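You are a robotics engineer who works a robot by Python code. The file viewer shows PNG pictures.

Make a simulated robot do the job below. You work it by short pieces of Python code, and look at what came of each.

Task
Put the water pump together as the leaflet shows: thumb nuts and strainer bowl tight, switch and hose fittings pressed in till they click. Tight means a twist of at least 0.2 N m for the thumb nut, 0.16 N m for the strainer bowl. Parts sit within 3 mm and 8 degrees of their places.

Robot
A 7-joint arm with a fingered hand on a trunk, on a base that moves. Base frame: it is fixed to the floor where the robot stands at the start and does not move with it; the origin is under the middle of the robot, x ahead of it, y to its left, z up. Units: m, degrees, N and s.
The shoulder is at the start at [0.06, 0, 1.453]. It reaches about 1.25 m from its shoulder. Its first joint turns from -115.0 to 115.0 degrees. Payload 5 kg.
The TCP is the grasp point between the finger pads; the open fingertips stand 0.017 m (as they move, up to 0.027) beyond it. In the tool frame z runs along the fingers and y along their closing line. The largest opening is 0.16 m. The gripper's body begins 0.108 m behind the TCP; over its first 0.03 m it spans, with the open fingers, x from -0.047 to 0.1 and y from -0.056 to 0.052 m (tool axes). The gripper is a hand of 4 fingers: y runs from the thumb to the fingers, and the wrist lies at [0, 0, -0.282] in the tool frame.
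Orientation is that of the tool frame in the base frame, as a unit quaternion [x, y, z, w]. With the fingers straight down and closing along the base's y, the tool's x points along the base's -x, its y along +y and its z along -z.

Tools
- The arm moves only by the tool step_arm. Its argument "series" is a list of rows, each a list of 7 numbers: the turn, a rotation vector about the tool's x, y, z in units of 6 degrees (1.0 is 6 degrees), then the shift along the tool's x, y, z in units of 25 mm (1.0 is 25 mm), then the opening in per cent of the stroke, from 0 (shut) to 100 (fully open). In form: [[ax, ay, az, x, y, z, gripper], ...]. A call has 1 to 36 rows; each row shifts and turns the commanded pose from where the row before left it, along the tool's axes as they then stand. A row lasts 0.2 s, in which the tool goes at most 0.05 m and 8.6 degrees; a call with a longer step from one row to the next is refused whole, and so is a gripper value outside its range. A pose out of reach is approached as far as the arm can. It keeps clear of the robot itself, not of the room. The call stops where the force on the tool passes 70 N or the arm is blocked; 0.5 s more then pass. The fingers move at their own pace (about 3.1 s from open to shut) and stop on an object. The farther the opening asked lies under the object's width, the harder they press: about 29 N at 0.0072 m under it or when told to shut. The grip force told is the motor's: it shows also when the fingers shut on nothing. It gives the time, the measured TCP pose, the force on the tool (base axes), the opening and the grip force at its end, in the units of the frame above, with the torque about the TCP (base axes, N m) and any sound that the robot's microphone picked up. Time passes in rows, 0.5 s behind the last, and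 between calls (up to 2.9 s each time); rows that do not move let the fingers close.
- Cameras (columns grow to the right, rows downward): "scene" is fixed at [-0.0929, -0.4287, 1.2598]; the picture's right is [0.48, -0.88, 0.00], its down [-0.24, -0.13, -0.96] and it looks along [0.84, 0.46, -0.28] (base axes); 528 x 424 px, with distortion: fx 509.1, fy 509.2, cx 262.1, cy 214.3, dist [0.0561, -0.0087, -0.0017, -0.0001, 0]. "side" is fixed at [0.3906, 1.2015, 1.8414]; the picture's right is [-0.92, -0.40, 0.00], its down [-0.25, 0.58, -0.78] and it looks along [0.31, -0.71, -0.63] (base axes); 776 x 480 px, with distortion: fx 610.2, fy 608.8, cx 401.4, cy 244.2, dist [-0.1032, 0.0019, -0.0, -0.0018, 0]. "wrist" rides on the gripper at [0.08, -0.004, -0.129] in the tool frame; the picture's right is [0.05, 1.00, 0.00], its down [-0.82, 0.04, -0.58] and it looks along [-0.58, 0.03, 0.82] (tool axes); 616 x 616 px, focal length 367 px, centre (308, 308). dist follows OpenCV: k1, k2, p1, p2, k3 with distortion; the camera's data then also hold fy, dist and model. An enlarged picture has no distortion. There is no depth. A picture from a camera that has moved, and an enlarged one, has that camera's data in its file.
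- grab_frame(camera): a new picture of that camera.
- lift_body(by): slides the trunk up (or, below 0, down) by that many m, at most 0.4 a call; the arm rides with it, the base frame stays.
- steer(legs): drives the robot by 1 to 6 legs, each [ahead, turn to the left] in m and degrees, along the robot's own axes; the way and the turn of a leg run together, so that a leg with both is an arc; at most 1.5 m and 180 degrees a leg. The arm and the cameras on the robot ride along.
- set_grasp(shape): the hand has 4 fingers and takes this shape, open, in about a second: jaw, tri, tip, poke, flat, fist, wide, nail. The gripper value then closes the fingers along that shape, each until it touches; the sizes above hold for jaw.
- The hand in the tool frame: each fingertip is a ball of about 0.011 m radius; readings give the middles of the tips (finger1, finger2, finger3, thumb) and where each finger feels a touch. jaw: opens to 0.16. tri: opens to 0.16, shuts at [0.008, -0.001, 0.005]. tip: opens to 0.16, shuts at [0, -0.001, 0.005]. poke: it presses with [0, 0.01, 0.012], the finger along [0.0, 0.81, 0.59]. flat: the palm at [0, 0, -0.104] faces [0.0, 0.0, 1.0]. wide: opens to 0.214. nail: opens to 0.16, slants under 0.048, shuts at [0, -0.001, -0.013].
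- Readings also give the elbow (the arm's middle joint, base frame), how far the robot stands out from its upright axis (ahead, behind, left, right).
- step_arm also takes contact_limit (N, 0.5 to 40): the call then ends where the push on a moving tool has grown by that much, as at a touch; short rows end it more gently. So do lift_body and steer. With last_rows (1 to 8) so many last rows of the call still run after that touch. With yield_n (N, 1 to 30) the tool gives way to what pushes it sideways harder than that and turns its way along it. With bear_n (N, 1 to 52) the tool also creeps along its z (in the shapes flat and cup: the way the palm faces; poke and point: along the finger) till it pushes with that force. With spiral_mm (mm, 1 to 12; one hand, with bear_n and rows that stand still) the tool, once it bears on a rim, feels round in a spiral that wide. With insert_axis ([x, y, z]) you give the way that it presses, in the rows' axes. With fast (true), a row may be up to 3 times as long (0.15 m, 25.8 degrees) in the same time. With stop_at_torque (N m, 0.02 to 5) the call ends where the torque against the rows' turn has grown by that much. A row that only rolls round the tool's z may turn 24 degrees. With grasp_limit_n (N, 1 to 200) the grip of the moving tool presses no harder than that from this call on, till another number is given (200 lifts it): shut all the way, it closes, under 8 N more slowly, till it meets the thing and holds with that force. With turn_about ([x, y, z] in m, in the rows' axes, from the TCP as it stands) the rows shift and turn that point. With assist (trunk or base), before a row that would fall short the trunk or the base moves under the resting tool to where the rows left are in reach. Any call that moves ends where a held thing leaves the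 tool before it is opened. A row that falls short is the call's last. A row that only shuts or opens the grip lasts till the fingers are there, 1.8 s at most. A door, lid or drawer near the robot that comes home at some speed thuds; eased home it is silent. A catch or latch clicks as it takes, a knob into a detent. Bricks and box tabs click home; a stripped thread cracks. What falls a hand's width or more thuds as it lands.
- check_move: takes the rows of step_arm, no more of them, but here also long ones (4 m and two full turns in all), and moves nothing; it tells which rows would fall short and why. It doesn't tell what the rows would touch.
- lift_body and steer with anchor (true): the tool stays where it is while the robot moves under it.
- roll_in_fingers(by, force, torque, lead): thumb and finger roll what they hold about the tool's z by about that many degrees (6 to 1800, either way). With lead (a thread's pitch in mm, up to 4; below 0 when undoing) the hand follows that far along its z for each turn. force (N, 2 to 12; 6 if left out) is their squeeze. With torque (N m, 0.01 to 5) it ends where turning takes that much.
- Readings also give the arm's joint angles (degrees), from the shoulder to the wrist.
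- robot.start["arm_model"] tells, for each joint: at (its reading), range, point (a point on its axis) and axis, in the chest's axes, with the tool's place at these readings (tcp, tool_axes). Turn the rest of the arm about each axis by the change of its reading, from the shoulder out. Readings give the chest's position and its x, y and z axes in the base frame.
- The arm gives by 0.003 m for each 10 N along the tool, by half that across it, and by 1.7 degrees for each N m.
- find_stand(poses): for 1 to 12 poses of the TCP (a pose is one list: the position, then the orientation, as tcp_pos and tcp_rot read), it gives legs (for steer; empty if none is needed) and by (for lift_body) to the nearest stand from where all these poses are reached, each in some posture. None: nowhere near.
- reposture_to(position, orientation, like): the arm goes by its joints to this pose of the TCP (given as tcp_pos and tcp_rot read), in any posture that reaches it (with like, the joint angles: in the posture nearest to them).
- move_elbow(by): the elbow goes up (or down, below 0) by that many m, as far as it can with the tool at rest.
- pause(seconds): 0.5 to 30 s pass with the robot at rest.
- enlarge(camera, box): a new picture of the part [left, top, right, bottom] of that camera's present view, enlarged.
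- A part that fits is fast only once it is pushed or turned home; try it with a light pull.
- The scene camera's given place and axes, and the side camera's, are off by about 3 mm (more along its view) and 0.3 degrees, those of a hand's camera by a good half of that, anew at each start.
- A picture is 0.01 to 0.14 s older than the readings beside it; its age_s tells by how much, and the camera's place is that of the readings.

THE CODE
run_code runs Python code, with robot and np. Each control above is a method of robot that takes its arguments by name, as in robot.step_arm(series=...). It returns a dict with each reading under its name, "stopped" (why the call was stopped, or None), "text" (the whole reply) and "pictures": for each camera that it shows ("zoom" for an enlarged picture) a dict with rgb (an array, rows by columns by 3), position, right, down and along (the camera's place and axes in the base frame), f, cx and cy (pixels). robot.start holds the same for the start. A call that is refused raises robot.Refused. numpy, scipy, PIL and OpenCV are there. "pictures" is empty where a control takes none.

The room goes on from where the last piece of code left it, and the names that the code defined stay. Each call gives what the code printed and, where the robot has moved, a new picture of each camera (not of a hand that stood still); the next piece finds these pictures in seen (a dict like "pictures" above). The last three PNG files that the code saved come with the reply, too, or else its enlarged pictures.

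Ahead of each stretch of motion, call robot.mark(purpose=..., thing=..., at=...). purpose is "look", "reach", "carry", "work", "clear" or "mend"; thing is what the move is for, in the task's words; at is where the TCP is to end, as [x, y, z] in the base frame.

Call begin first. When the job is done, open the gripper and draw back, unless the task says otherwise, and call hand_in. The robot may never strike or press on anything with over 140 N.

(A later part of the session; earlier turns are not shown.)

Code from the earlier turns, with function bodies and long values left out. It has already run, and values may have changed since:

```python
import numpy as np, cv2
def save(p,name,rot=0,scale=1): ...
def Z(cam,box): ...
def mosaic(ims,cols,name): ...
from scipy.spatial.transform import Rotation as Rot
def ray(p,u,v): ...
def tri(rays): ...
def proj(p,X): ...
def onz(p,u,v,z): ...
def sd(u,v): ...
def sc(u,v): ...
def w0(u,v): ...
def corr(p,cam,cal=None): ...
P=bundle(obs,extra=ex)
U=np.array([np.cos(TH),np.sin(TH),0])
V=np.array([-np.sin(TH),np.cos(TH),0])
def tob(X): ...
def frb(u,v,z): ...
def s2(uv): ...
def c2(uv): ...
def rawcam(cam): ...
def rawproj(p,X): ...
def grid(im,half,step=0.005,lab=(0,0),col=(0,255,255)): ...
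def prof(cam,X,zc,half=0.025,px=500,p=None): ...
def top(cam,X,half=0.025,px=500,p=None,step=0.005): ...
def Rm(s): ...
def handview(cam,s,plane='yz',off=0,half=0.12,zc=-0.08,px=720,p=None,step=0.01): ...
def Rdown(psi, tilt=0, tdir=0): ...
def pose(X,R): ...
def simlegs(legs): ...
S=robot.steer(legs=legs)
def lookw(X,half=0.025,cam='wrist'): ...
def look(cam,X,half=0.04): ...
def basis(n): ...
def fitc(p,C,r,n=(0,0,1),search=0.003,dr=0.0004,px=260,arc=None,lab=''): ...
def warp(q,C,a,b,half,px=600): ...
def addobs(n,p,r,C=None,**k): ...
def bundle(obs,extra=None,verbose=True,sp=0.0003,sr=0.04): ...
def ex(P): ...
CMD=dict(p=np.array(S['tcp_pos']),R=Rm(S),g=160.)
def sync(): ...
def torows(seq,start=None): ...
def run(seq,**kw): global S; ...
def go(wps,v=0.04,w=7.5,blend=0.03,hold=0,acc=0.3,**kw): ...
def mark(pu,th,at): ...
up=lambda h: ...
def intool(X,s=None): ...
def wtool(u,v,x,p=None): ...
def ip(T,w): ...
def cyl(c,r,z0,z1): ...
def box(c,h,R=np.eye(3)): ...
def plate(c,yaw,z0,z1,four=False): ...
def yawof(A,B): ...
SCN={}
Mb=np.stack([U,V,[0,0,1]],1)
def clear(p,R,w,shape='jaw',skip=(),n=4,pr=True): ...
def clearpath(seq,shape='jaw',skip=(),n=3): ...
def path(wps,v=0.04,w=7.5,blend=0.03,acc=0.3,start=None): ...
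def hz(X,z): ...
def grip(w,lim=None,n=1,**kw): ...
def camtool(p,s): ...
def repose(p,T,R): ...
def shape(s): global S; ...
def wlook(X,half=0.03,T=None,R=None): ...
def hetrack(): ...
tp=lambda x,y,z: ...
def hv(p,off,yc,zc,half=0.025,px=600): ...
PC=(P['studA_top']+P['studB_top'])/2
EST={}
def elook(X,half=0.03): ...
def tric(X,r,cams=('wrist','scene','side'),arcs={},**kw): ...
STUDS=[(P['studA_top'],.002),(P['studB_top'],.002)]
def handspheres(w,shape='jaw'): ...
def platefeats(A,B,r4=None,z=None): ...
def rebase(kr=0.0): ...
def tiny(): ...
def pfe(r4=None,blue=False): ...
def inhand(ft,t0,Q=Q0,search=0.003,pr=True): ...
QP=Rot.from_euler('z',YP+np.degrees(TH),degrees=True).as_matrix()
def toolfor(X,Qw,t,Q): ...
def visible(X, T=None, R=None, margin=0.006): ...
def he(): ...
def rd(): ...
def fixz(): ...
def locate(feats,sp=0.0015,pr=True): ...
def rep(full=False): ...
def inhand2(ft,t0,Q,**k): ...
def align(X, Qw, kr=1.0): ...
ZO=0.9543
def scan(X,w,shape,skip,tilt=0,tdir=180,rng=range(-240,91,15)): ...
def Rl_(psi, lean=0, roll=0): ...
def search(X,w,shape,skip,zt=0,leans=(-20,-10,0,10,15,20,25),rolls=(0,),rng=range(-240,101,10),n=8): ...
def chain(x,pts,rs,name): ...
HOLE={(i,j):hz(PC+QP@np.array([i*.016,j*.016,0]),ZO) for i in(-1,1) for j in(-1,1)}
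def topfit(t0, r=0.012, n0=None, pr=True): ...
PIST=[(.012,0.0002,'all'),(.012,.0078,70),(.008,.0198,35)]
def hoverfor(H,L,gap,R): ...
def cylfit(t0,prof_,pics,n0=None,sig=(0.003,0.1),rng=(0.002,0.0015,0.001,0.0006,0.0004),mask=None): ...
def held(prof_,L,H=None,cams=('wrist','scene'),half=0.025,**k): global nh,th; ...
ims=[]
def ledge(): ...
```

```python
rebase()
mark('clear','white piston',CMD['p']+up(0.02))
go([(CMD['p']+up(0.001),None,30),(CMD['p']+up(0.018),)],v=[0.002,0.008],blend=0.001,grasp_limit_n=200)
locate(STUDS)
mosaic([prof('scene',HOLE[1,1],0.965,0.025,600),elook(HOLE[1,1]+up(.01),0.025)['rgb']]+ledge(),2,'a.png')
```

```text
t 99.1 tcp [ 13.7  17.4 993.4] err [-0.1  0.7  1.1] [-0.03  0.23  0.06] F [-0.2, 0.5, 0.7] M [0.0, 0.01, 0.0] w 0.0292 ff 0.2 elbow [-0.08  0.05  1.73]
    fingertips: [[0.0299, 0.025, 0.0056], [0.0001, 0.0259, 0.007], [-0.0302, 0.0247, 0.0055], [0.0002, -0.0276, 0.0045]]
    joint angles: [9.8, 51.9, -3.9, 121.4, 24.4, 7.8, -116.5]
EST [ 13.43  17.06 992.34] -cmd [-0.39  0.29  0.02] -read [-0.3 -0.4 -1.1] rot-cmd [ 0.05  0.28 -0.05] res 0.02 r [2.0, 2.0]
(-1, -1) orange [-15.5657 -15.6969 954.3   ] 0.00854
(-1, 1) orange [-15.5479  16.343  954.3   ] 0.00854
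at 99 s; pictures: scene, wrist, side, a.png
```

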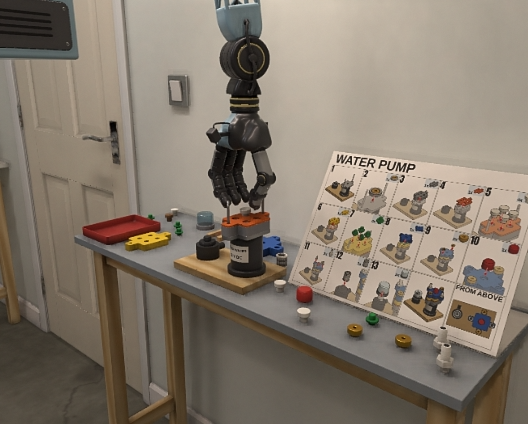

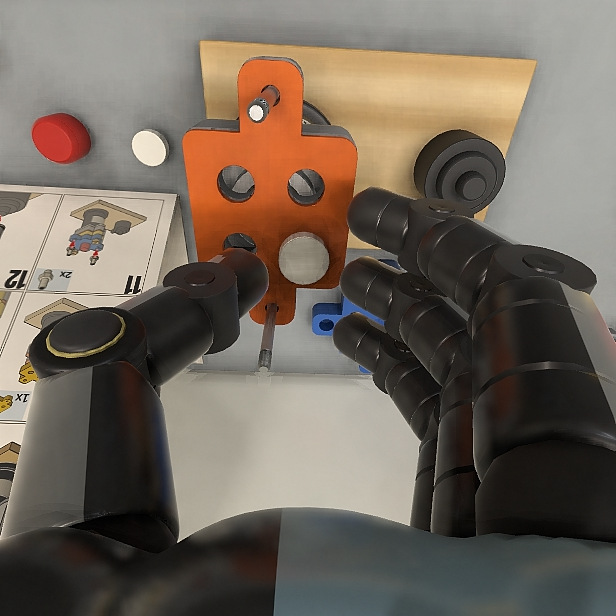

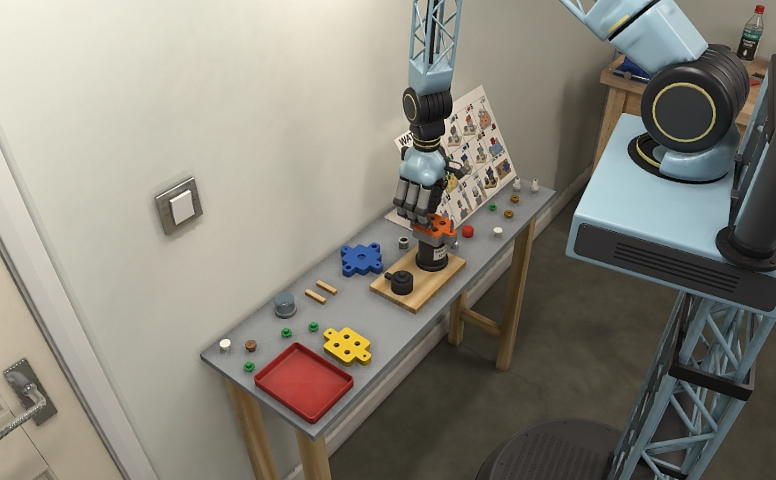

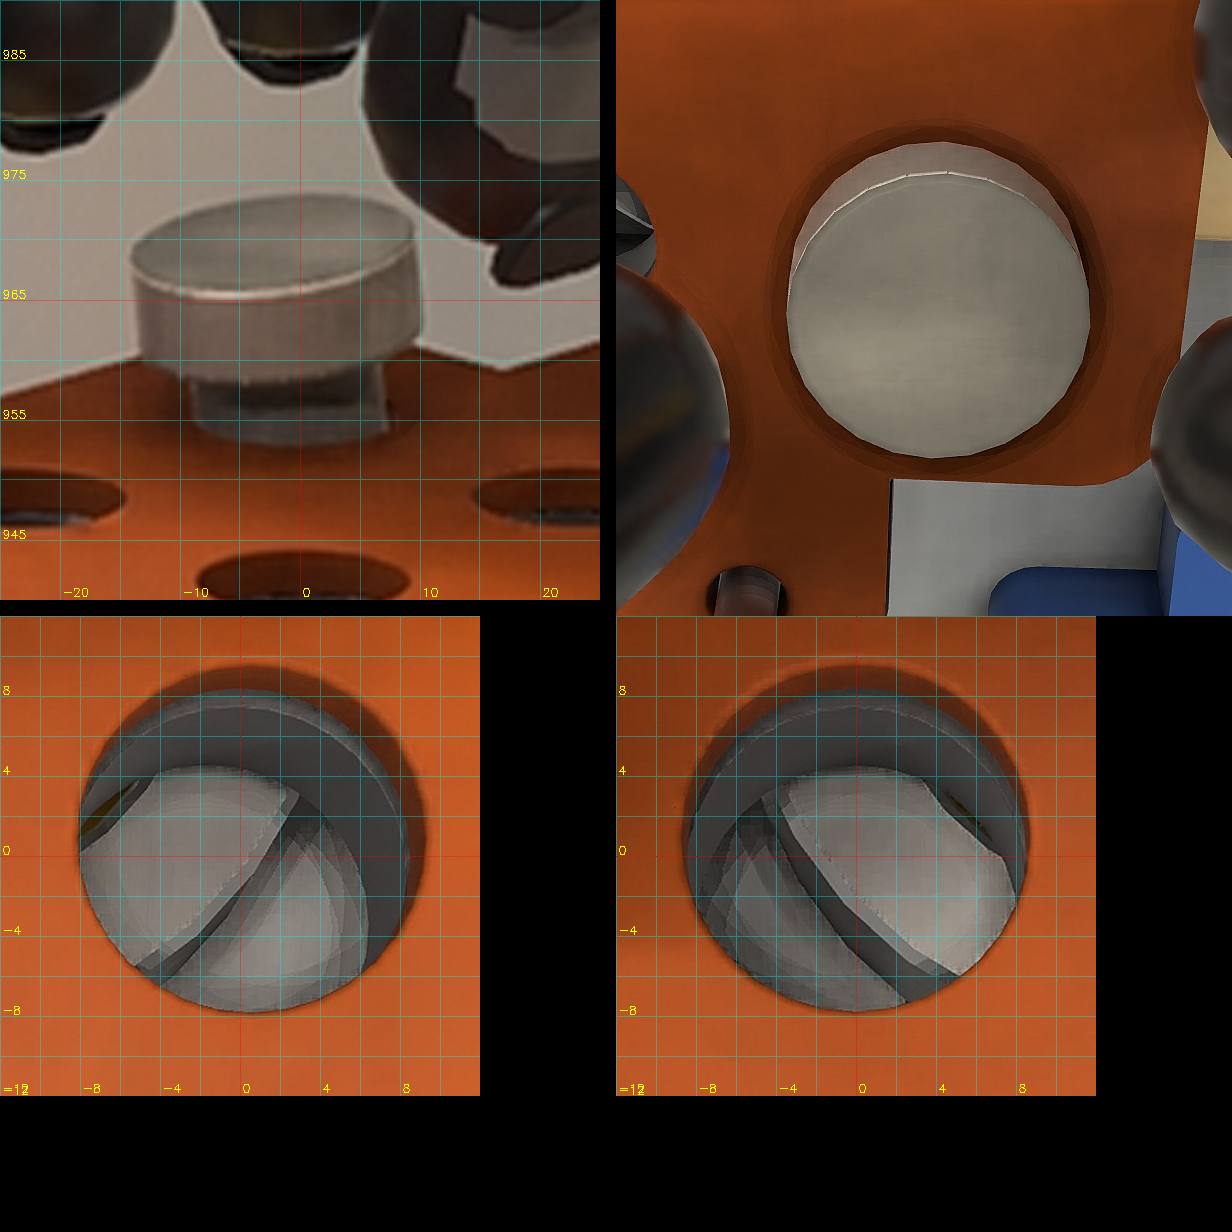

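```python
rebase()
SCN['p11']=cyl((.0145,.0175),.012,ZO,.9715)
a=frb(0.0545,0.0125,0.9575)
wps=[(CMD['p']+up(0.006)+U*0.008,Rdown(0),58),(hz(a,0.995),),(a,)]
seq=path(wps,v=[.01,.015,.008],blend=0.008);print(len(seq),clearpath(seq,n=5))
mark('mend','orange plate',a-U*0.005)
run(seq)
locate([(P['studA_top'],.002),(HOLE[-1,-1],.0085),(HOLE[-1,1],.0085)]);rebase()
go([(frb(0.0485,0.0125,0.9573),)],v=0.0012,contact_limit=3)
locate([(P['studA_top'],.002),(P['w2'],.012),(P['red'],.0125)])
mosaic([prof('scene',HOLE[1,1],0.965,0.025,480)]+ledge(),3,'a.png')
```

```text
11 [(3.5, 'stack', 'f1_2', 10), (12.9, 'flange', 'nail', 10), (12.9, 'studB', 'th_2', 5), (13.4, 'p11', 'f1_2', 7), (25.0, 'motor', 'nail', 10)]
t 101.6 tcp [ 55.4  10.2 957.1] err [ 0.9 -2.3 -0.4] [-0.35  0.07 -0.05] F [-0.5, -0.9, 0.3] M [0.01, -0.03, -0.03] w 0.0569 ff 0.0 elbow [-0.06  0.05  1.69]
    fingertips: [[0.0309, 0.0395, 0.0079], [0.0003, 0.0394, 0.0064], [-0.0295, 0.0396, 0.0075], [-0.0001, -0.0413, 0.0038]]
    joint angles: [9.3, 57.1, -4.8, 114.1, 22.9, 9.7, -114.5]
EST [ 55.42  11.32 950.48] -cmd [ 0.92 -1.18 -7.02] -read [-0.   1.2 -6.6] rot-cmd [2.5  0.71 0.5 ] res 1.85 r [1.6, 8.5, 8.5]
t 103.9 tcp [ 47.2  13.  966.2] err [-1.3  0.5  8.9] [-0.35  0.07 -0.05] F [-0.5, 0.5, 0.6] M [-0.01, -0.02, 0.01] w 0.0569 ff 0.1 elbow [-0.06  0.05  1.7 ]
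    fingertips: [[0.0309, 0.0395, 0.0079], [0.0003, 0.0394, 0.0064], [-0.0295, 0.0396, 0.0075], [-0.0001, -0.0413, 0.0038]]
    joint angles: [9.3, 56.1, -4.6, 115.5, 22.7, 9.3, -114.4]
EST [ 50.48   8.66 959.28] -cmd [ 1.98 -3.84  1.98] -read [ 3.2 -4.4 -6.9] rot-cmd [-0.22  0.2  -0.53] res 2.49 r [1.6, 11.8, 12.7]
(-1, -1) orange [-16.8257 -16.6269 954.3   ] 0.0079
(-1, 1) orange [-14.5679  14.723  954.3   ] 0.008499999999999999
at 104 s; pictures: scene, wrist, side, a.png
```

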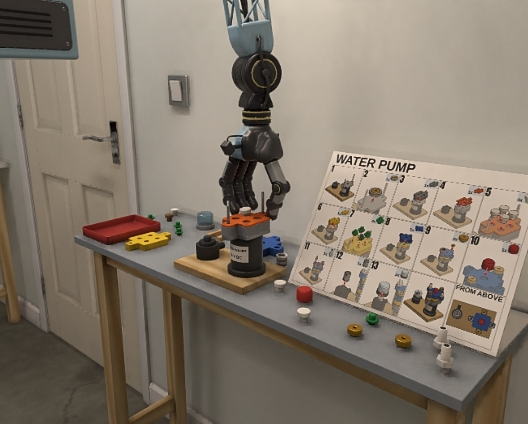

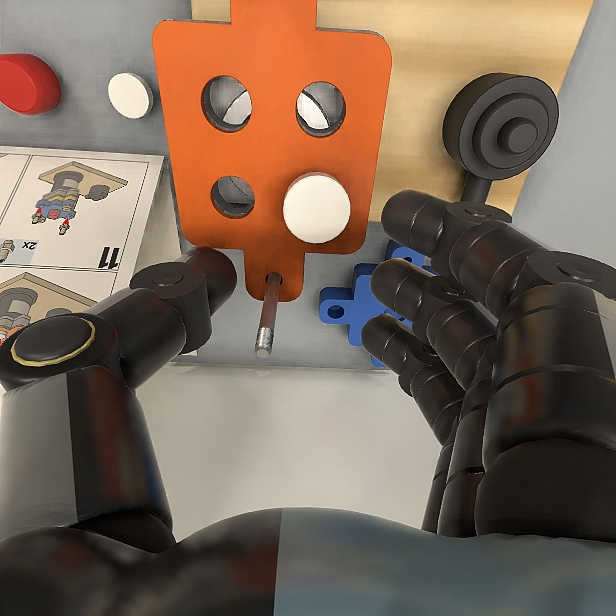

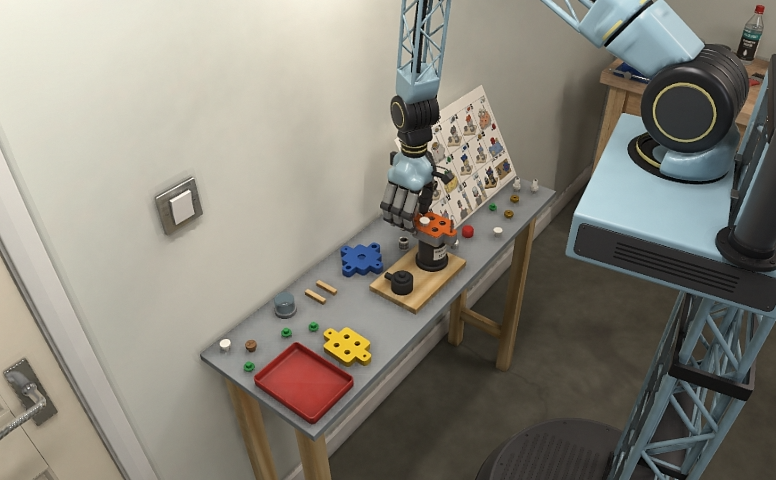

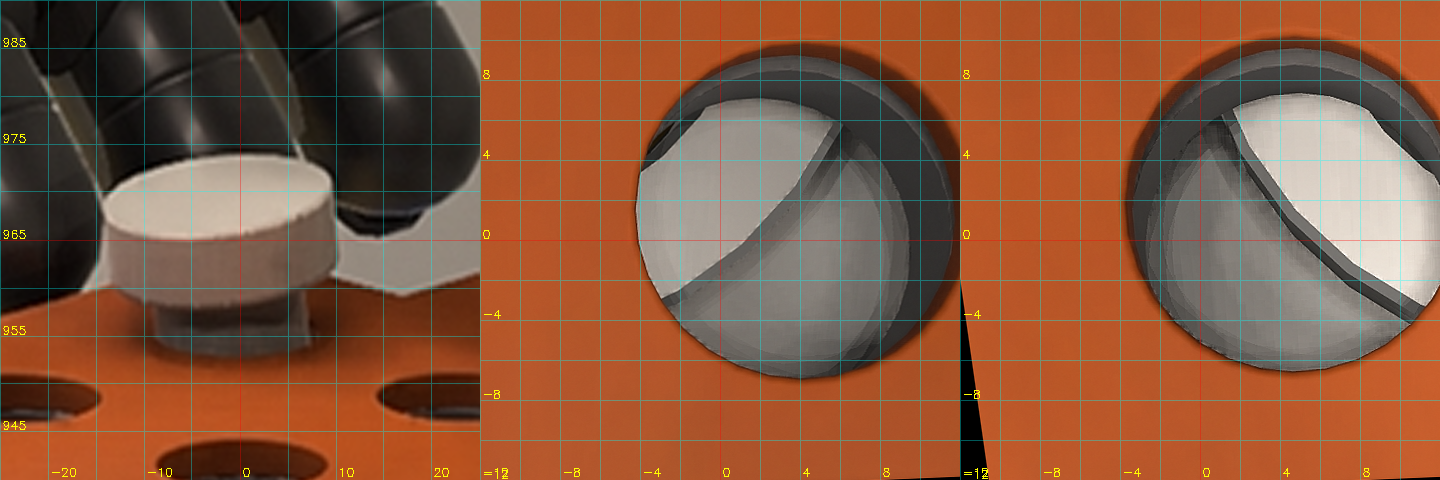

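```python
_loc=locate
def locate(feats,**k):
    T0=rd();fs=[f for f in feats if visible(f[0],T0,Rm(S),margin=min(f[1],0.006)*0.5)]
    if len(fs)<len(feats): print('  (%d of %d features hidden)'%(len(feats)-len(fs),len(feats)))
    assert fs,'nothing visible'
    T,R=_loc(fs,**k)
    assert np.linalg.norm(T-T0)<0.0045 and np.degrees(Rot.from_matrix(R@Rm(S).T).magnitude())<0.6,'estimate far from the readings'
    return T,R
CMD['p']=rd()
HF=lambda ks:[(HOLE[k],.0085) for k in ks]
locate([(P['studB_top'],.002),(P['w2'],.012)]+HF([(-1,-1),(-1,1),(1,-1)]));rebase()
go([(frb(0.0535,0.0125,0.9625),),(frb(0.0535,0.0125,0.9574),),(frb(0.0482,0.0125,0.9574),)],v=[.004,.003,0.0012],blend=0.001,contact_limit=3)
if S['stopped']: CMD['p']=rd()
locate([(P['studB_top'],.002),(P['w2'],.012)])
mosaic([prof('scene',HOLE[1,1],0.965,0.025,480)]+ledge(),3,'a.png')
```

```text
EST [ 48.42  13.91 964.74] -cmd [ 1.18  0.87 -1.46] -read [ 1.2  0.9 -1.5] rot-cmd [-0.39  0.04 -0.01] res 0.08 r [2.0, 12.0, 8.6, 8.6, 8.6]
t 105.8 tcp [ 48.9  12.2 958.9] err [ 0.7 -0.3  1.5] [-0.35  0.07  0.06] F [1.2, -0.2, 2.4] M [-0.17, -0.07, 0.11] w 0.0569 ff 0.0 elbow [-0.06  0.05  1.69]
    fingertips: [[0.0309, 0.0395, 0.0079], [0.0003, 0.0394, 0.0064], [-0.0295, 0.0396, 0.0075], [-0.0001, -0.0413, 0.0038]]
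    joint angles: [9.7, 56.9, -4.3, 115.0, 22.4, 8.7, -114.3]
EST [ 48.33  12.2  957.4 ] -cmd [ 0.13 -0.3   0.  ] -read [-0.6  0.  -1.5] rot-cmd [-0.34 -0.03  0.06] res 0.01 r [2.0, 11.9]
(-1, -1) orange [-16.5357 -15.2769 954.3   ] 0.00854
(-1, 1) orange [-16.5279  16.833  954.3   ] 0.00854
at 106 s; pictures: scene, wrist, side, a.png
```

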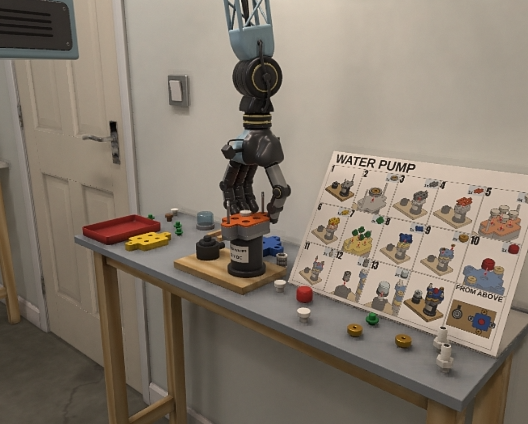

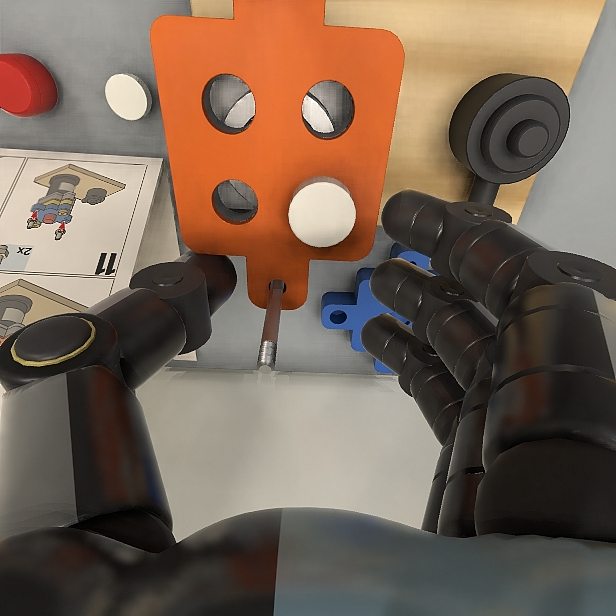

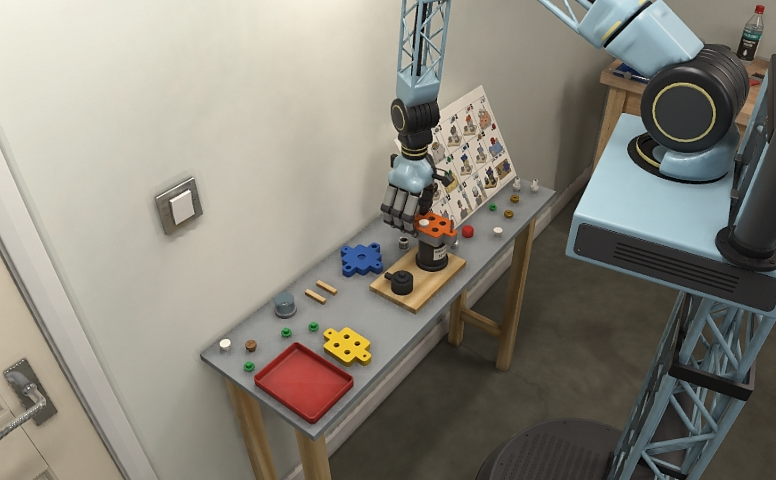

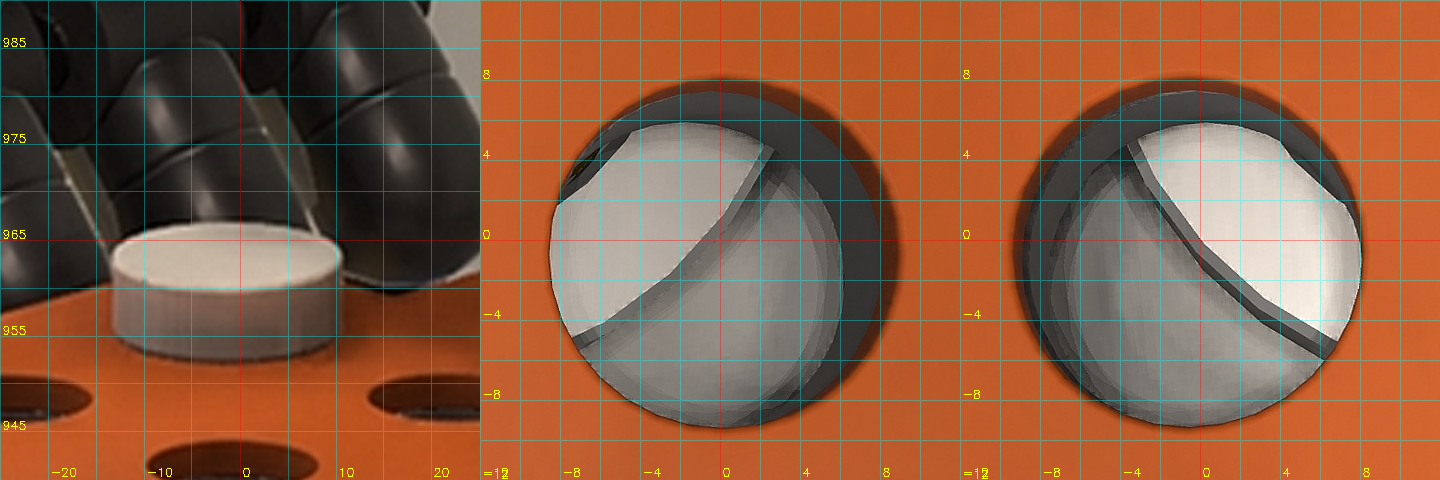

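```python
rebase()
PCo=frb(-0.00053,0.0007,ZO)
HOLE={(i,j):hz(PCo+QP@np.array([i*.016,j*.016,0]),ZO) for i in(-1,1) for j in(-1,1)}
SCN['p11']=cyl(tob(HOLE[1,1]),.012,ZO,ZO+.008)
mark('clear','orange plate',frb(0.06,0.06,1.04))
wps=[(CMD['p']+U*0.004,),(frb(0.054,0.0125,1.0),),(frb(0.06,0.06,1.04),)]
run(path(wps,v=[.005,.025,.04],blend=[0.003,0.02]))
shape('nail')
R4=Rl_(12,20);W4=P['w4'].copy();g4_=W4-up(.0038)
wps=[(frb(0.12,0.33,0.99),Rl_(10,14),34),(g4_+up(0.05)-U*0.015,R4),(g4_+up(0.014),)]
seq=path(wps,v=[.04,.035,.015],blend=[0.05,0.02]);print(len(seq),clearpath([(a,b,max(34,160-9*i)) for i,(a,b,c) in enumerate(seq)],'nail',n=5))
print(robot.check_move(series=torows(seq))['text']);tiny()
```

```text
t 107.6 tcp [  60.1   59.6 1038.5] err [ 0.1 -0.4 -1.5] [-0.35  0.07 -0.05] F [-1.1, 1.4, -0.6] M [0.03, 0.0, 0.0] w 0.0569 ff 0.1 elbow [-0.11  0.11  1.76]
    fingertips: [[0.0309, 0.0395, 0.0079], [0.0003, 0.0394, 0.0064], [-0.0295, 0.0396, 0.0075], [-0.0001, -0.0413, 0.0038]]
    joint angles: [0.7, 48.3, -9.2, 117.2, 24.3, 16.3, -110.3]
t 108.5 tcp [  60.    59.9 1038.4] err [ 0.  -0.1 -1.6] [-0.23 -0.03 -0.05] F [-0.4, -0.1, 0.1] M [-0.02, -0.02, -0.01] w 0.1588 ff 0.1 elbow [-0.11  0.11  1.76]
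    fingertips: [[0.03, 0.1216, -0.0119], [0.0004, 0.0901, 0.0066], [-0.0307, 0.121, -0.0118], [0.0001, -0.0886, 0.0051]]
    joint angles: [0.7, 48.3, -9.2, 117.2, 24.2, 16.3, -110.4]
24 [(16.0, 'w4', 'f2_2', 23), (17.6, 'studB', 'th_2', 1), (17.8, 'wall', 'box', 23), (30.1, 'brown', 'th_2', 23), (31.1, 'table', 'th_2', 23)]
every row is in reach
fingertips at the last pose, as now bent (base frame): [[1.071, 0.662, 0.852], [1.104, 0.629, 0.845], [1.127, 0.66, 0.872], [1.1, 0.45, 0.846]]
at 108 s; pictures: scene, wrist, side, z.png
```

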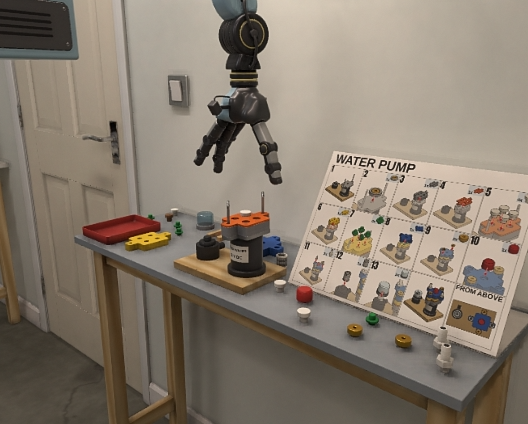

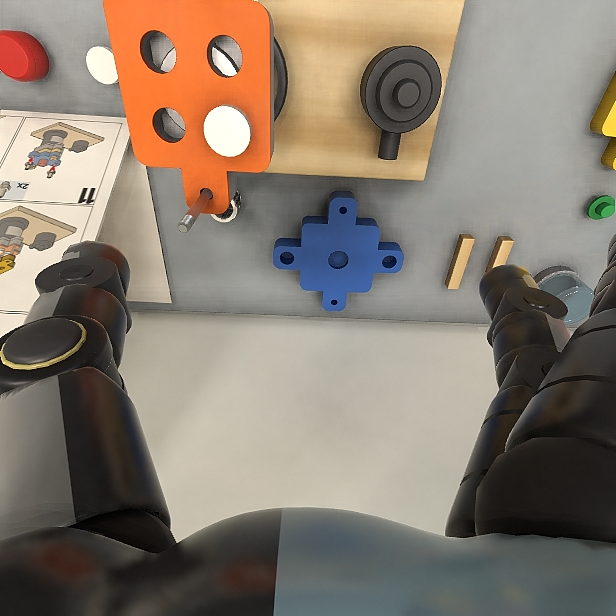

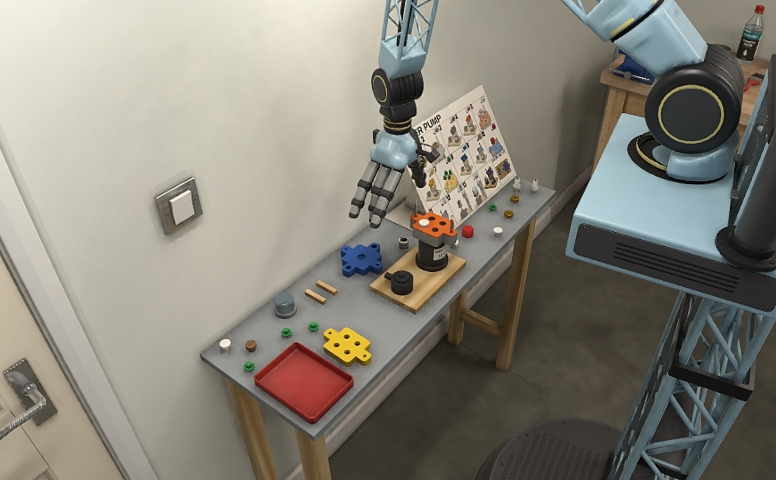

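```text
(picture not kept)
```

```python
mark('reach','white piston',g4_)
run(seq)
locate([(P['w4'],.012),(P['g4'],.006)]);mosaic(EST['ims'],4,'a.png')
save(look('side',W4+up(0.04),0.1),'b.png')
```

```text
t 113.8 tcp [196.6 502.5 850.1] err [-3.9  0.1 -0.2] [-0.16  0.27  0.09] F [-0.6, 0.1, -0.2] M [-0.04, 0.01, 0.02] w 0.0342 ff 0.1 elbow [-0.15  0.41  1.5 ]
    fingertips: [[0.0302, 0.1249, -0.0153], [0.0003, 0.0268, -0.0119], [-0.0294, 0.1251, -0.0148], [0.0001, -0.0298, -0.0143]]
    joint angles: [-37.1, 80.7, -17.9, 74.1, 36.0, 11.1, -89.9]
EST [197.06 501.56 849.68] -cmd [-3.42 -0.85 -0.63] -read [ 0.5 -1.  -0.4] rot-cmd [-0.18  0.23 -0.04] res 0.03 r [12.0, 6.0]
at 114 s; pictures: scene, wrist, side, a.png, b.png
```

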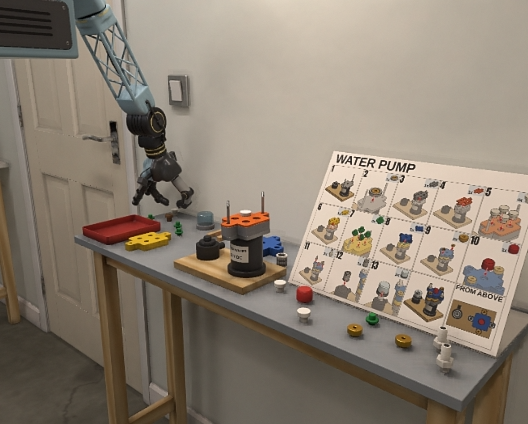

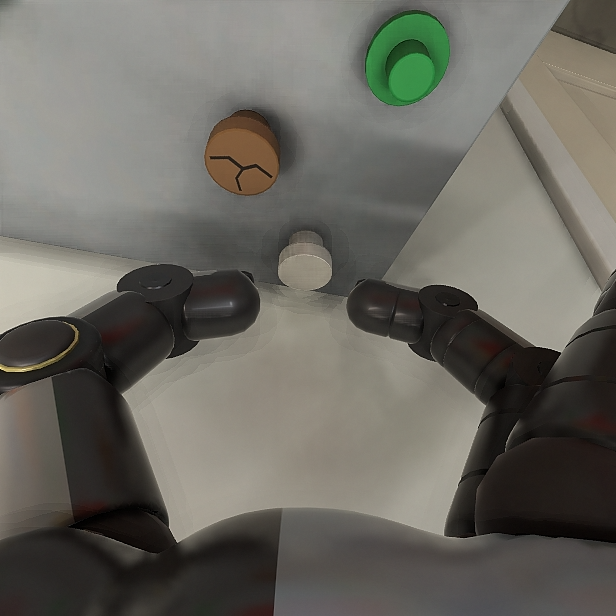

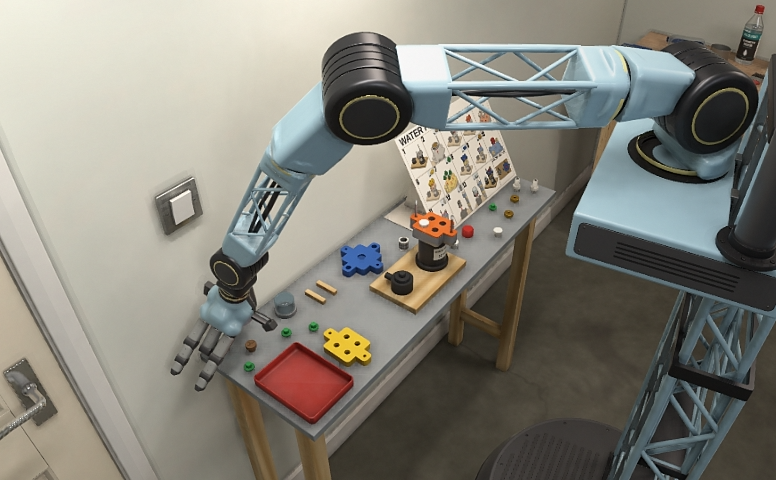

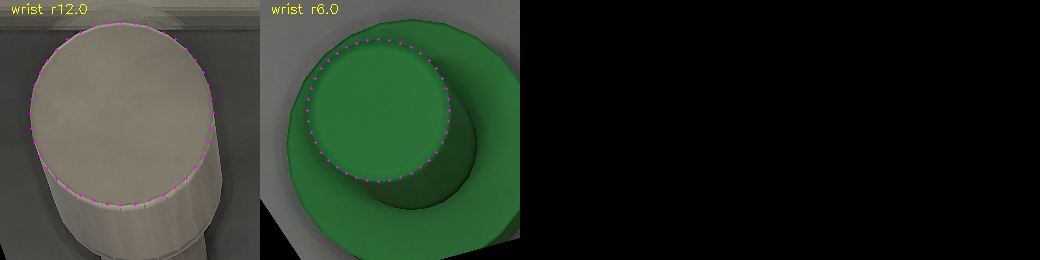

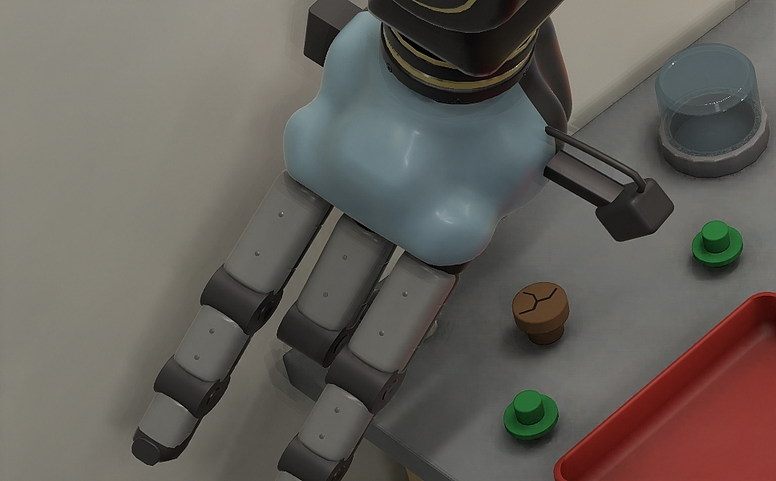

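```python
rebase()
g4_=W4-up(.004)
go([(g4_+up(0.008),),(g4_,)],v=[.005,.004],blend=0.002,contact_limit=3)
if S['stopped']: fixz()
locate([(P['w4'],.012),(P['g4'],.006)]);T,R=EST['T'],EST['R'];print(Mb.T@(T-g4_)*1000)
if np.linalg.norm(T-g4_)<0.0015:
    rebase()
    grip(10,5,n=2)
    mark('carry','white piston',HOLE[-1,1]+up(0.006))
    go([(CMD['p']+up(0.02)-U*.003,)],v=0.007)
    th=R.T@(W4-T);nh=R.T@up(1)
    X,n=held(PIST,.02,cams=('wrist',));mosaic(EST['cims']+[look('scene',CMD['p'],0.03)['rgb']],2,'a.png')
```

```text
t 114.9 tcp [200.4 502.9 836.7] err [-0.1  0.5  0.6] [-0.16  0.27  0.09] F [-0.1, 0.3, 0.4] M [-0.03, 0.02, 0.02] w 0.0342 ff 0.1 elbow [-0.15  0.41  1.48]
    fingertips: [[0.0302, 0.1249, -0.0153], [0.0003, 0.0268, -0.0119], [-0.0294, 0.1251, -0.0148], [0.0001, -0.0298, -0.0143]]
    joint angles: [-36.9, 82.5, -18.0, 72.1, 35.8, 11.3, -89.4]
EST [199.83 501.88 835.57] -cmd [-0.65 -0.53 -0.54] -read [-0.6 -1.  -1.1] rot-cmd [-0.21  0.24 -0.02] res 0.03 r [12.0, 6.1]
[-0.6509 -0.5348 -0.5423]
t 116.8 tcp [199.5 503.2 836.1] err [-0.3  1.3  0.5] [-0.16  0.27  0.09] F [-0.7, -0.3, 0.7] M [-0.02, 0.03, 0.0] w 0.0143 ff 5.0 elbow [-0.15  0.41  1.48]
    mean force: [0.13, 0.0, 0.49]
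    fingertips: [[0.031, 0.1112, -0.0038], [-0.0002, 0.0172, -0.0109], [-0.0296, 0.1106, -0.0034], [0.0006, -0.0223, -0.0134]]
    touch: [-, [-0.0022, 0.0097, -0.0025], -, [0.0019, -0.014, -0.0019]]
    joint angles: [-36.9, 82.4, -17.9, 72.2, 35.8, 11.3, -89.4]
t 118.1 tcp [197.4 503.8 856.4] err [0.6 1.9 0.8] [-0.16  0.27  0.09] F [0.2, -0.4, 0.5] M [0.02, 0.0, -0.01] w 0.0142 ff 4.9 elbow [-0.15  0.41  1.5 ]
    fingertips: [[0.0296, 0.0997, 0.003], [-0.0002, 0.0172, -0.0109], [-0.0303, 0.1001, 0.0014], [0.0006, -0.0223, -0.0134]]
    touch: [-, [-0.0014, 0.0095, -0.0016], -, [0.0018, -0.0136, -0.0008]]
    joint angles: [-37.1, 80.2, -17.8, 74.4, 35.3, 11.3, -89.4]
held [-2.73 -1.7  -2.66] tilt u,v [-1.7 -1. ]
at 118 s; pictures: scene, wrist, side, a.png
```

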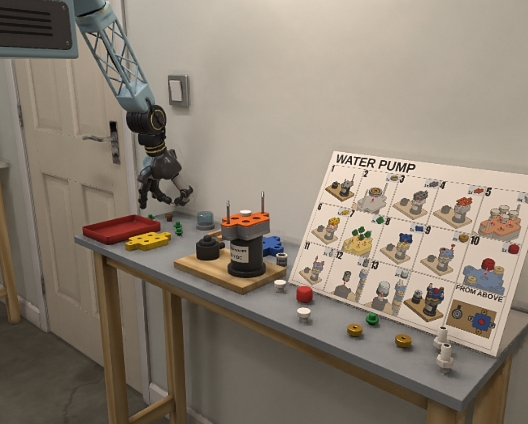

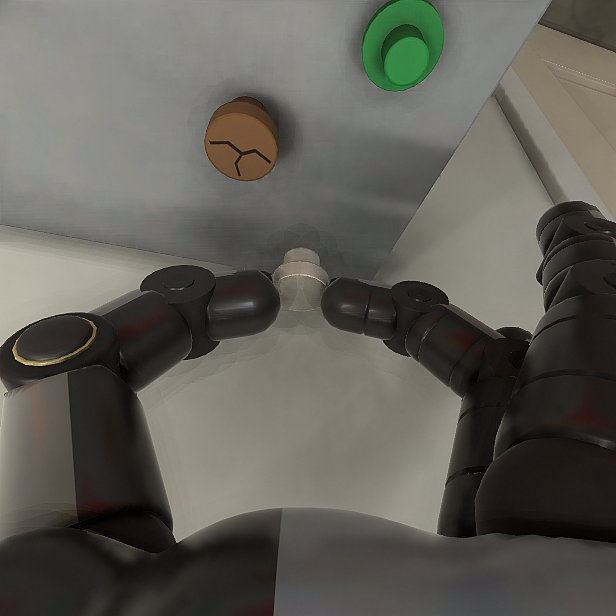

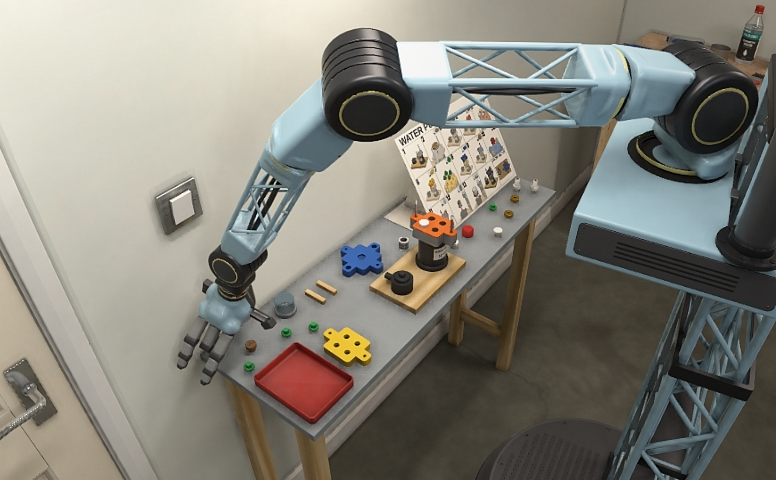

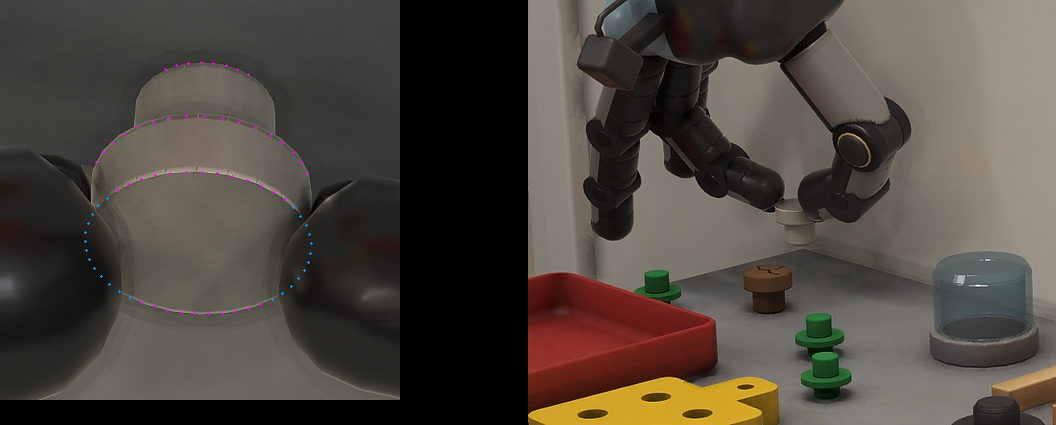

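```python
SCN.pop('w4')
def Rfor(R):
    # smallest change of R that makes the held axis upright
    n=R@nh;ax=np.cross(n,[0,0,1]);s=np.linalg.norm(ax)
    return Rot.from_rotvec(ax/max(s,1e-9)*np.arcsin(min(s,1))).as_matrix()@R
Rp=Rfor(Rl_(0,20));H=HOLE[-1,1];Th=hoverfor(H,.020,0.004,Rp);print(tob(Th),clear(Th-up(.015),Rp,24,'nail',n=4))
wps=[(frb(0.165,0.48,0.93),),(frb(0.02,0.16,1.03),Rp),(hz(Th+V*0.01,1.02),),(Th,)]
seq=path(wps,v=[.03,.04,.035,.02],blend=[0.04,0.05,0.025]);c=clearpath([(a,b,24) for a,b,_ in seq],'nail',n=4);print(len(seq),c)
if c[0][0]>4:
    run(seq)
    locate(STUDS+HF([(-1,-1),(1,-1)]))
    X,n=held(PIST+[(.008,(.013,.019),'sil')],.02,H);mosaic(EST['cims']+EST['ims'],4,'a.png')
```

```text
[-0.0183  0.0183  0.9749] [(6.6, 'stack', 'f2_2'), (14.5, 'studA', 'th_2'), (21.8, 'p11', 'th_2'), (29.0, 'flange', 'f2_2')]
20 [(14.0, 'studA', 'th_2', 18), (21.5, 'stack', 'f2_2', 19), (23.2, 'wall', 'box', 0), (29.2, 'p11', 'th_2', 19)]
t 122.6 tcp [-16.   19.5 977. ] err [2.3 1.2 2.1] [-0.21 -0.    0.45] F [-0.4, 0.2, 0.0] M [-0.01, -0.04, 0.02] w 0.0132 ff 3.8 elbow [-0.07 -0.    1.71]
    fingertips: [[0.0301, 0.1105, -0.0041], [-0.0002, 0.0172, -0.0109], [-0.0298, 0.1096, -0.0041], [-0.0004, -0.0212, -0.014]]
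    touch: [-, [-0.0032, 0.0104, -0.0008], -, [0.0011, -0.013, -0.0018]]
    joint angles: [17.3, 54.8, 3.8, 135.0, 4.2, -28.0, -100.3]
  (1 of 4 features hidden)
EST [-16.05  19.56 976.31] -cmd [2.28 1.23 1.41] -read [-0.   0.  -0.7] rot-cmd [-0.22  0.01  0.34] res 0.07 r [2.0, 2.0, 8.5]
held [-2.37 -1.46 -2.85] tilt u,v [-5.7  4.2] bottom-hole [3.88 0.03 5.64]
at 123 s; pictures: scene, wrist, side, a.png
```

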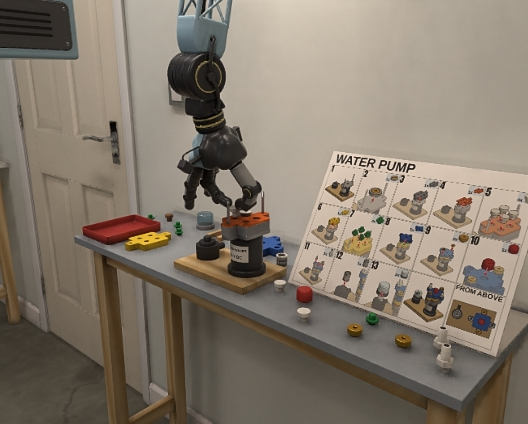

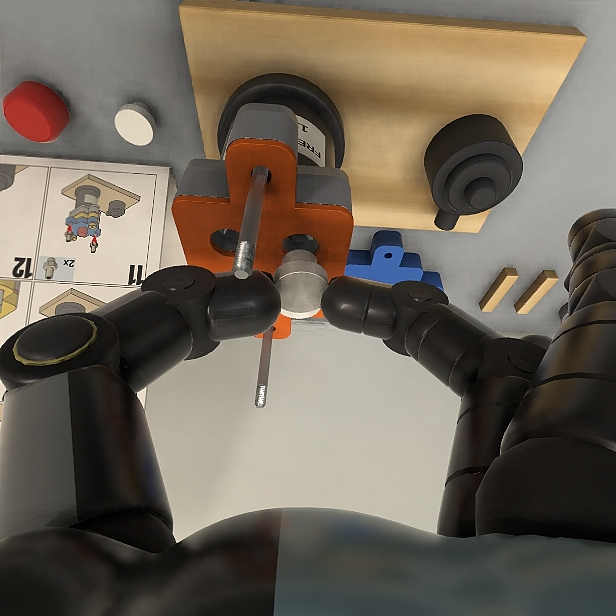

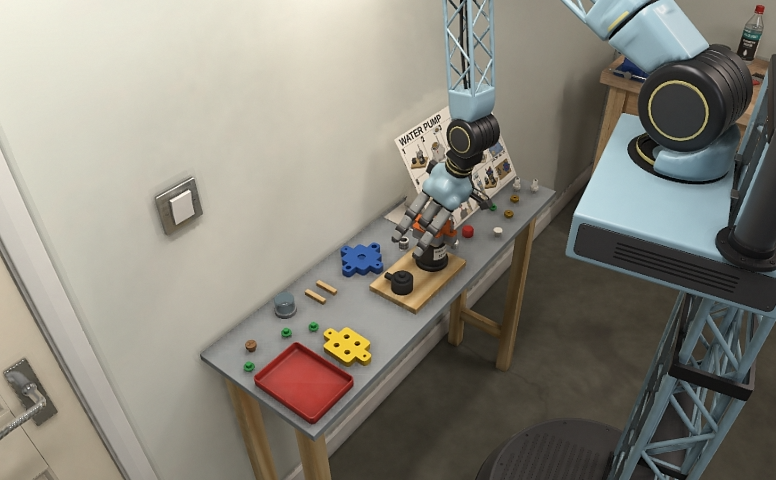

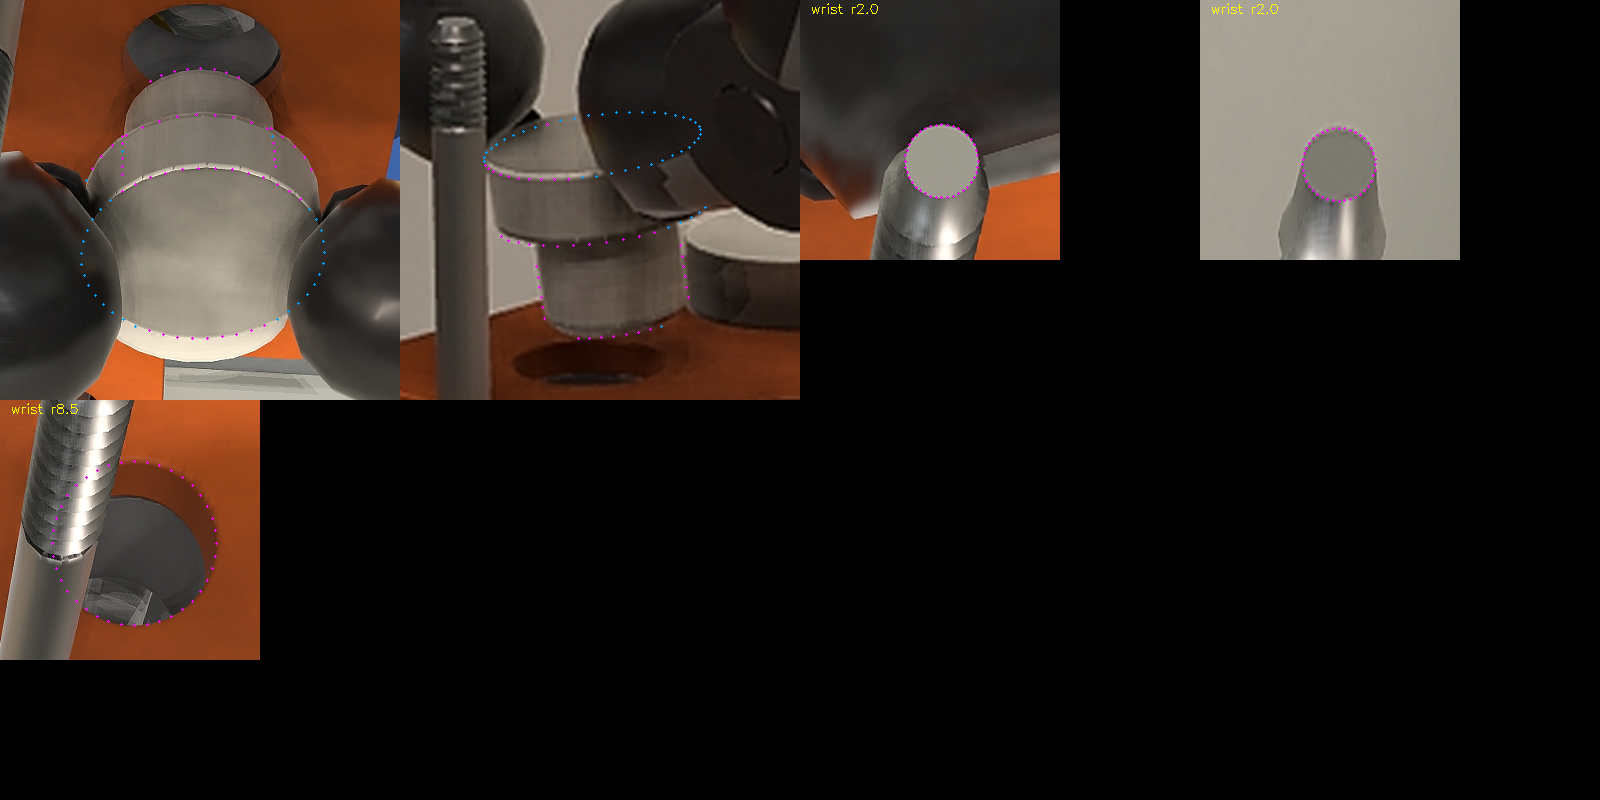

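```python
def correct(H,L,gap,k=1.0,minrot=0.8):
    T,R=EST['T'],EST['R'];dr=Rot.from_matrix(Rfor(R)@R.T).as_rotvec()*k
    if np.degrees(np.linalg.norm(dr))<minrot: dr=dr*0
    D=Rot.from_rotvec(dr).as_matrix();Tn=hoverfor(H,L,gap,D@R)
    print('  move',np.round(Mb.T@(Tn-T)*1000,2),np.round(Mb.T@np.degrees(dr),2))
    rebase();return Tn,D@CMD['R']
PISTS=PIST+[(.008,(.013,.019),'sil')]
Tn,Rn=correct(H,.02,0.002);print(clear(Tn-up(.012),Rn,24,'nail',n=3))
go([(Tn,Rn)],v=0.003,w=2.5)
locate(STUDS+HF([(-1,-1),(1,-1)]))
X,n=held(PISTS,.02,H);mosaic(EST['cims'],2,'a.png')
```

```text
move [-2.22 -1.25 -3.22] [4.21 5.74 0.  ]
[(6.5, 'stack', 'th_2'), (16.0, 'studA', 'th_2'), (21.1, 'p11', 'th_2')]
t 123.8 tcp [-18.2  18.3 974.1] err [ 0.1 -0.   1. ] [0.05 0.13 0.4 ] F [1.2, -0.6, 0.9] M [0.01, 0.03, 0.04] w 0.0132 ff 3.1 elbow [-0.08 -0.04  1.71]
    fingertips: [[0.0301, 0.1105, -0.0041], [-0.0002, 0.0172, -0.0109], [-0.0298, 0.1096, -0.0041], [-0.0004, -0.0212, -0.014]]
    touch: [-, [-0.0029, 0.0097, -0.0006], -, [0.0016, -0.0128, -0.0022]]
    joint angles: [22.7, 54.2, 6.8, 131.8, 0.1, -17.4, -99.3]
  (1 of 4 features hidden)
EST [-17.83  19.47 973.48] -cmd [0.43 1.16 0.39] -read [ 0.4  1.2 -0.6] rot-cmd [-0.03  0.17  0.39] res 0.15 r [2.0, 2.0, 8.5]
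held [-2.43 -1.48 -2.77] tilt u,v [-0.6 -0.2] bottom-hole [0.72 1.19 2.3 ]
at 124 s; pictures: scene, wrist, side, a.png
```

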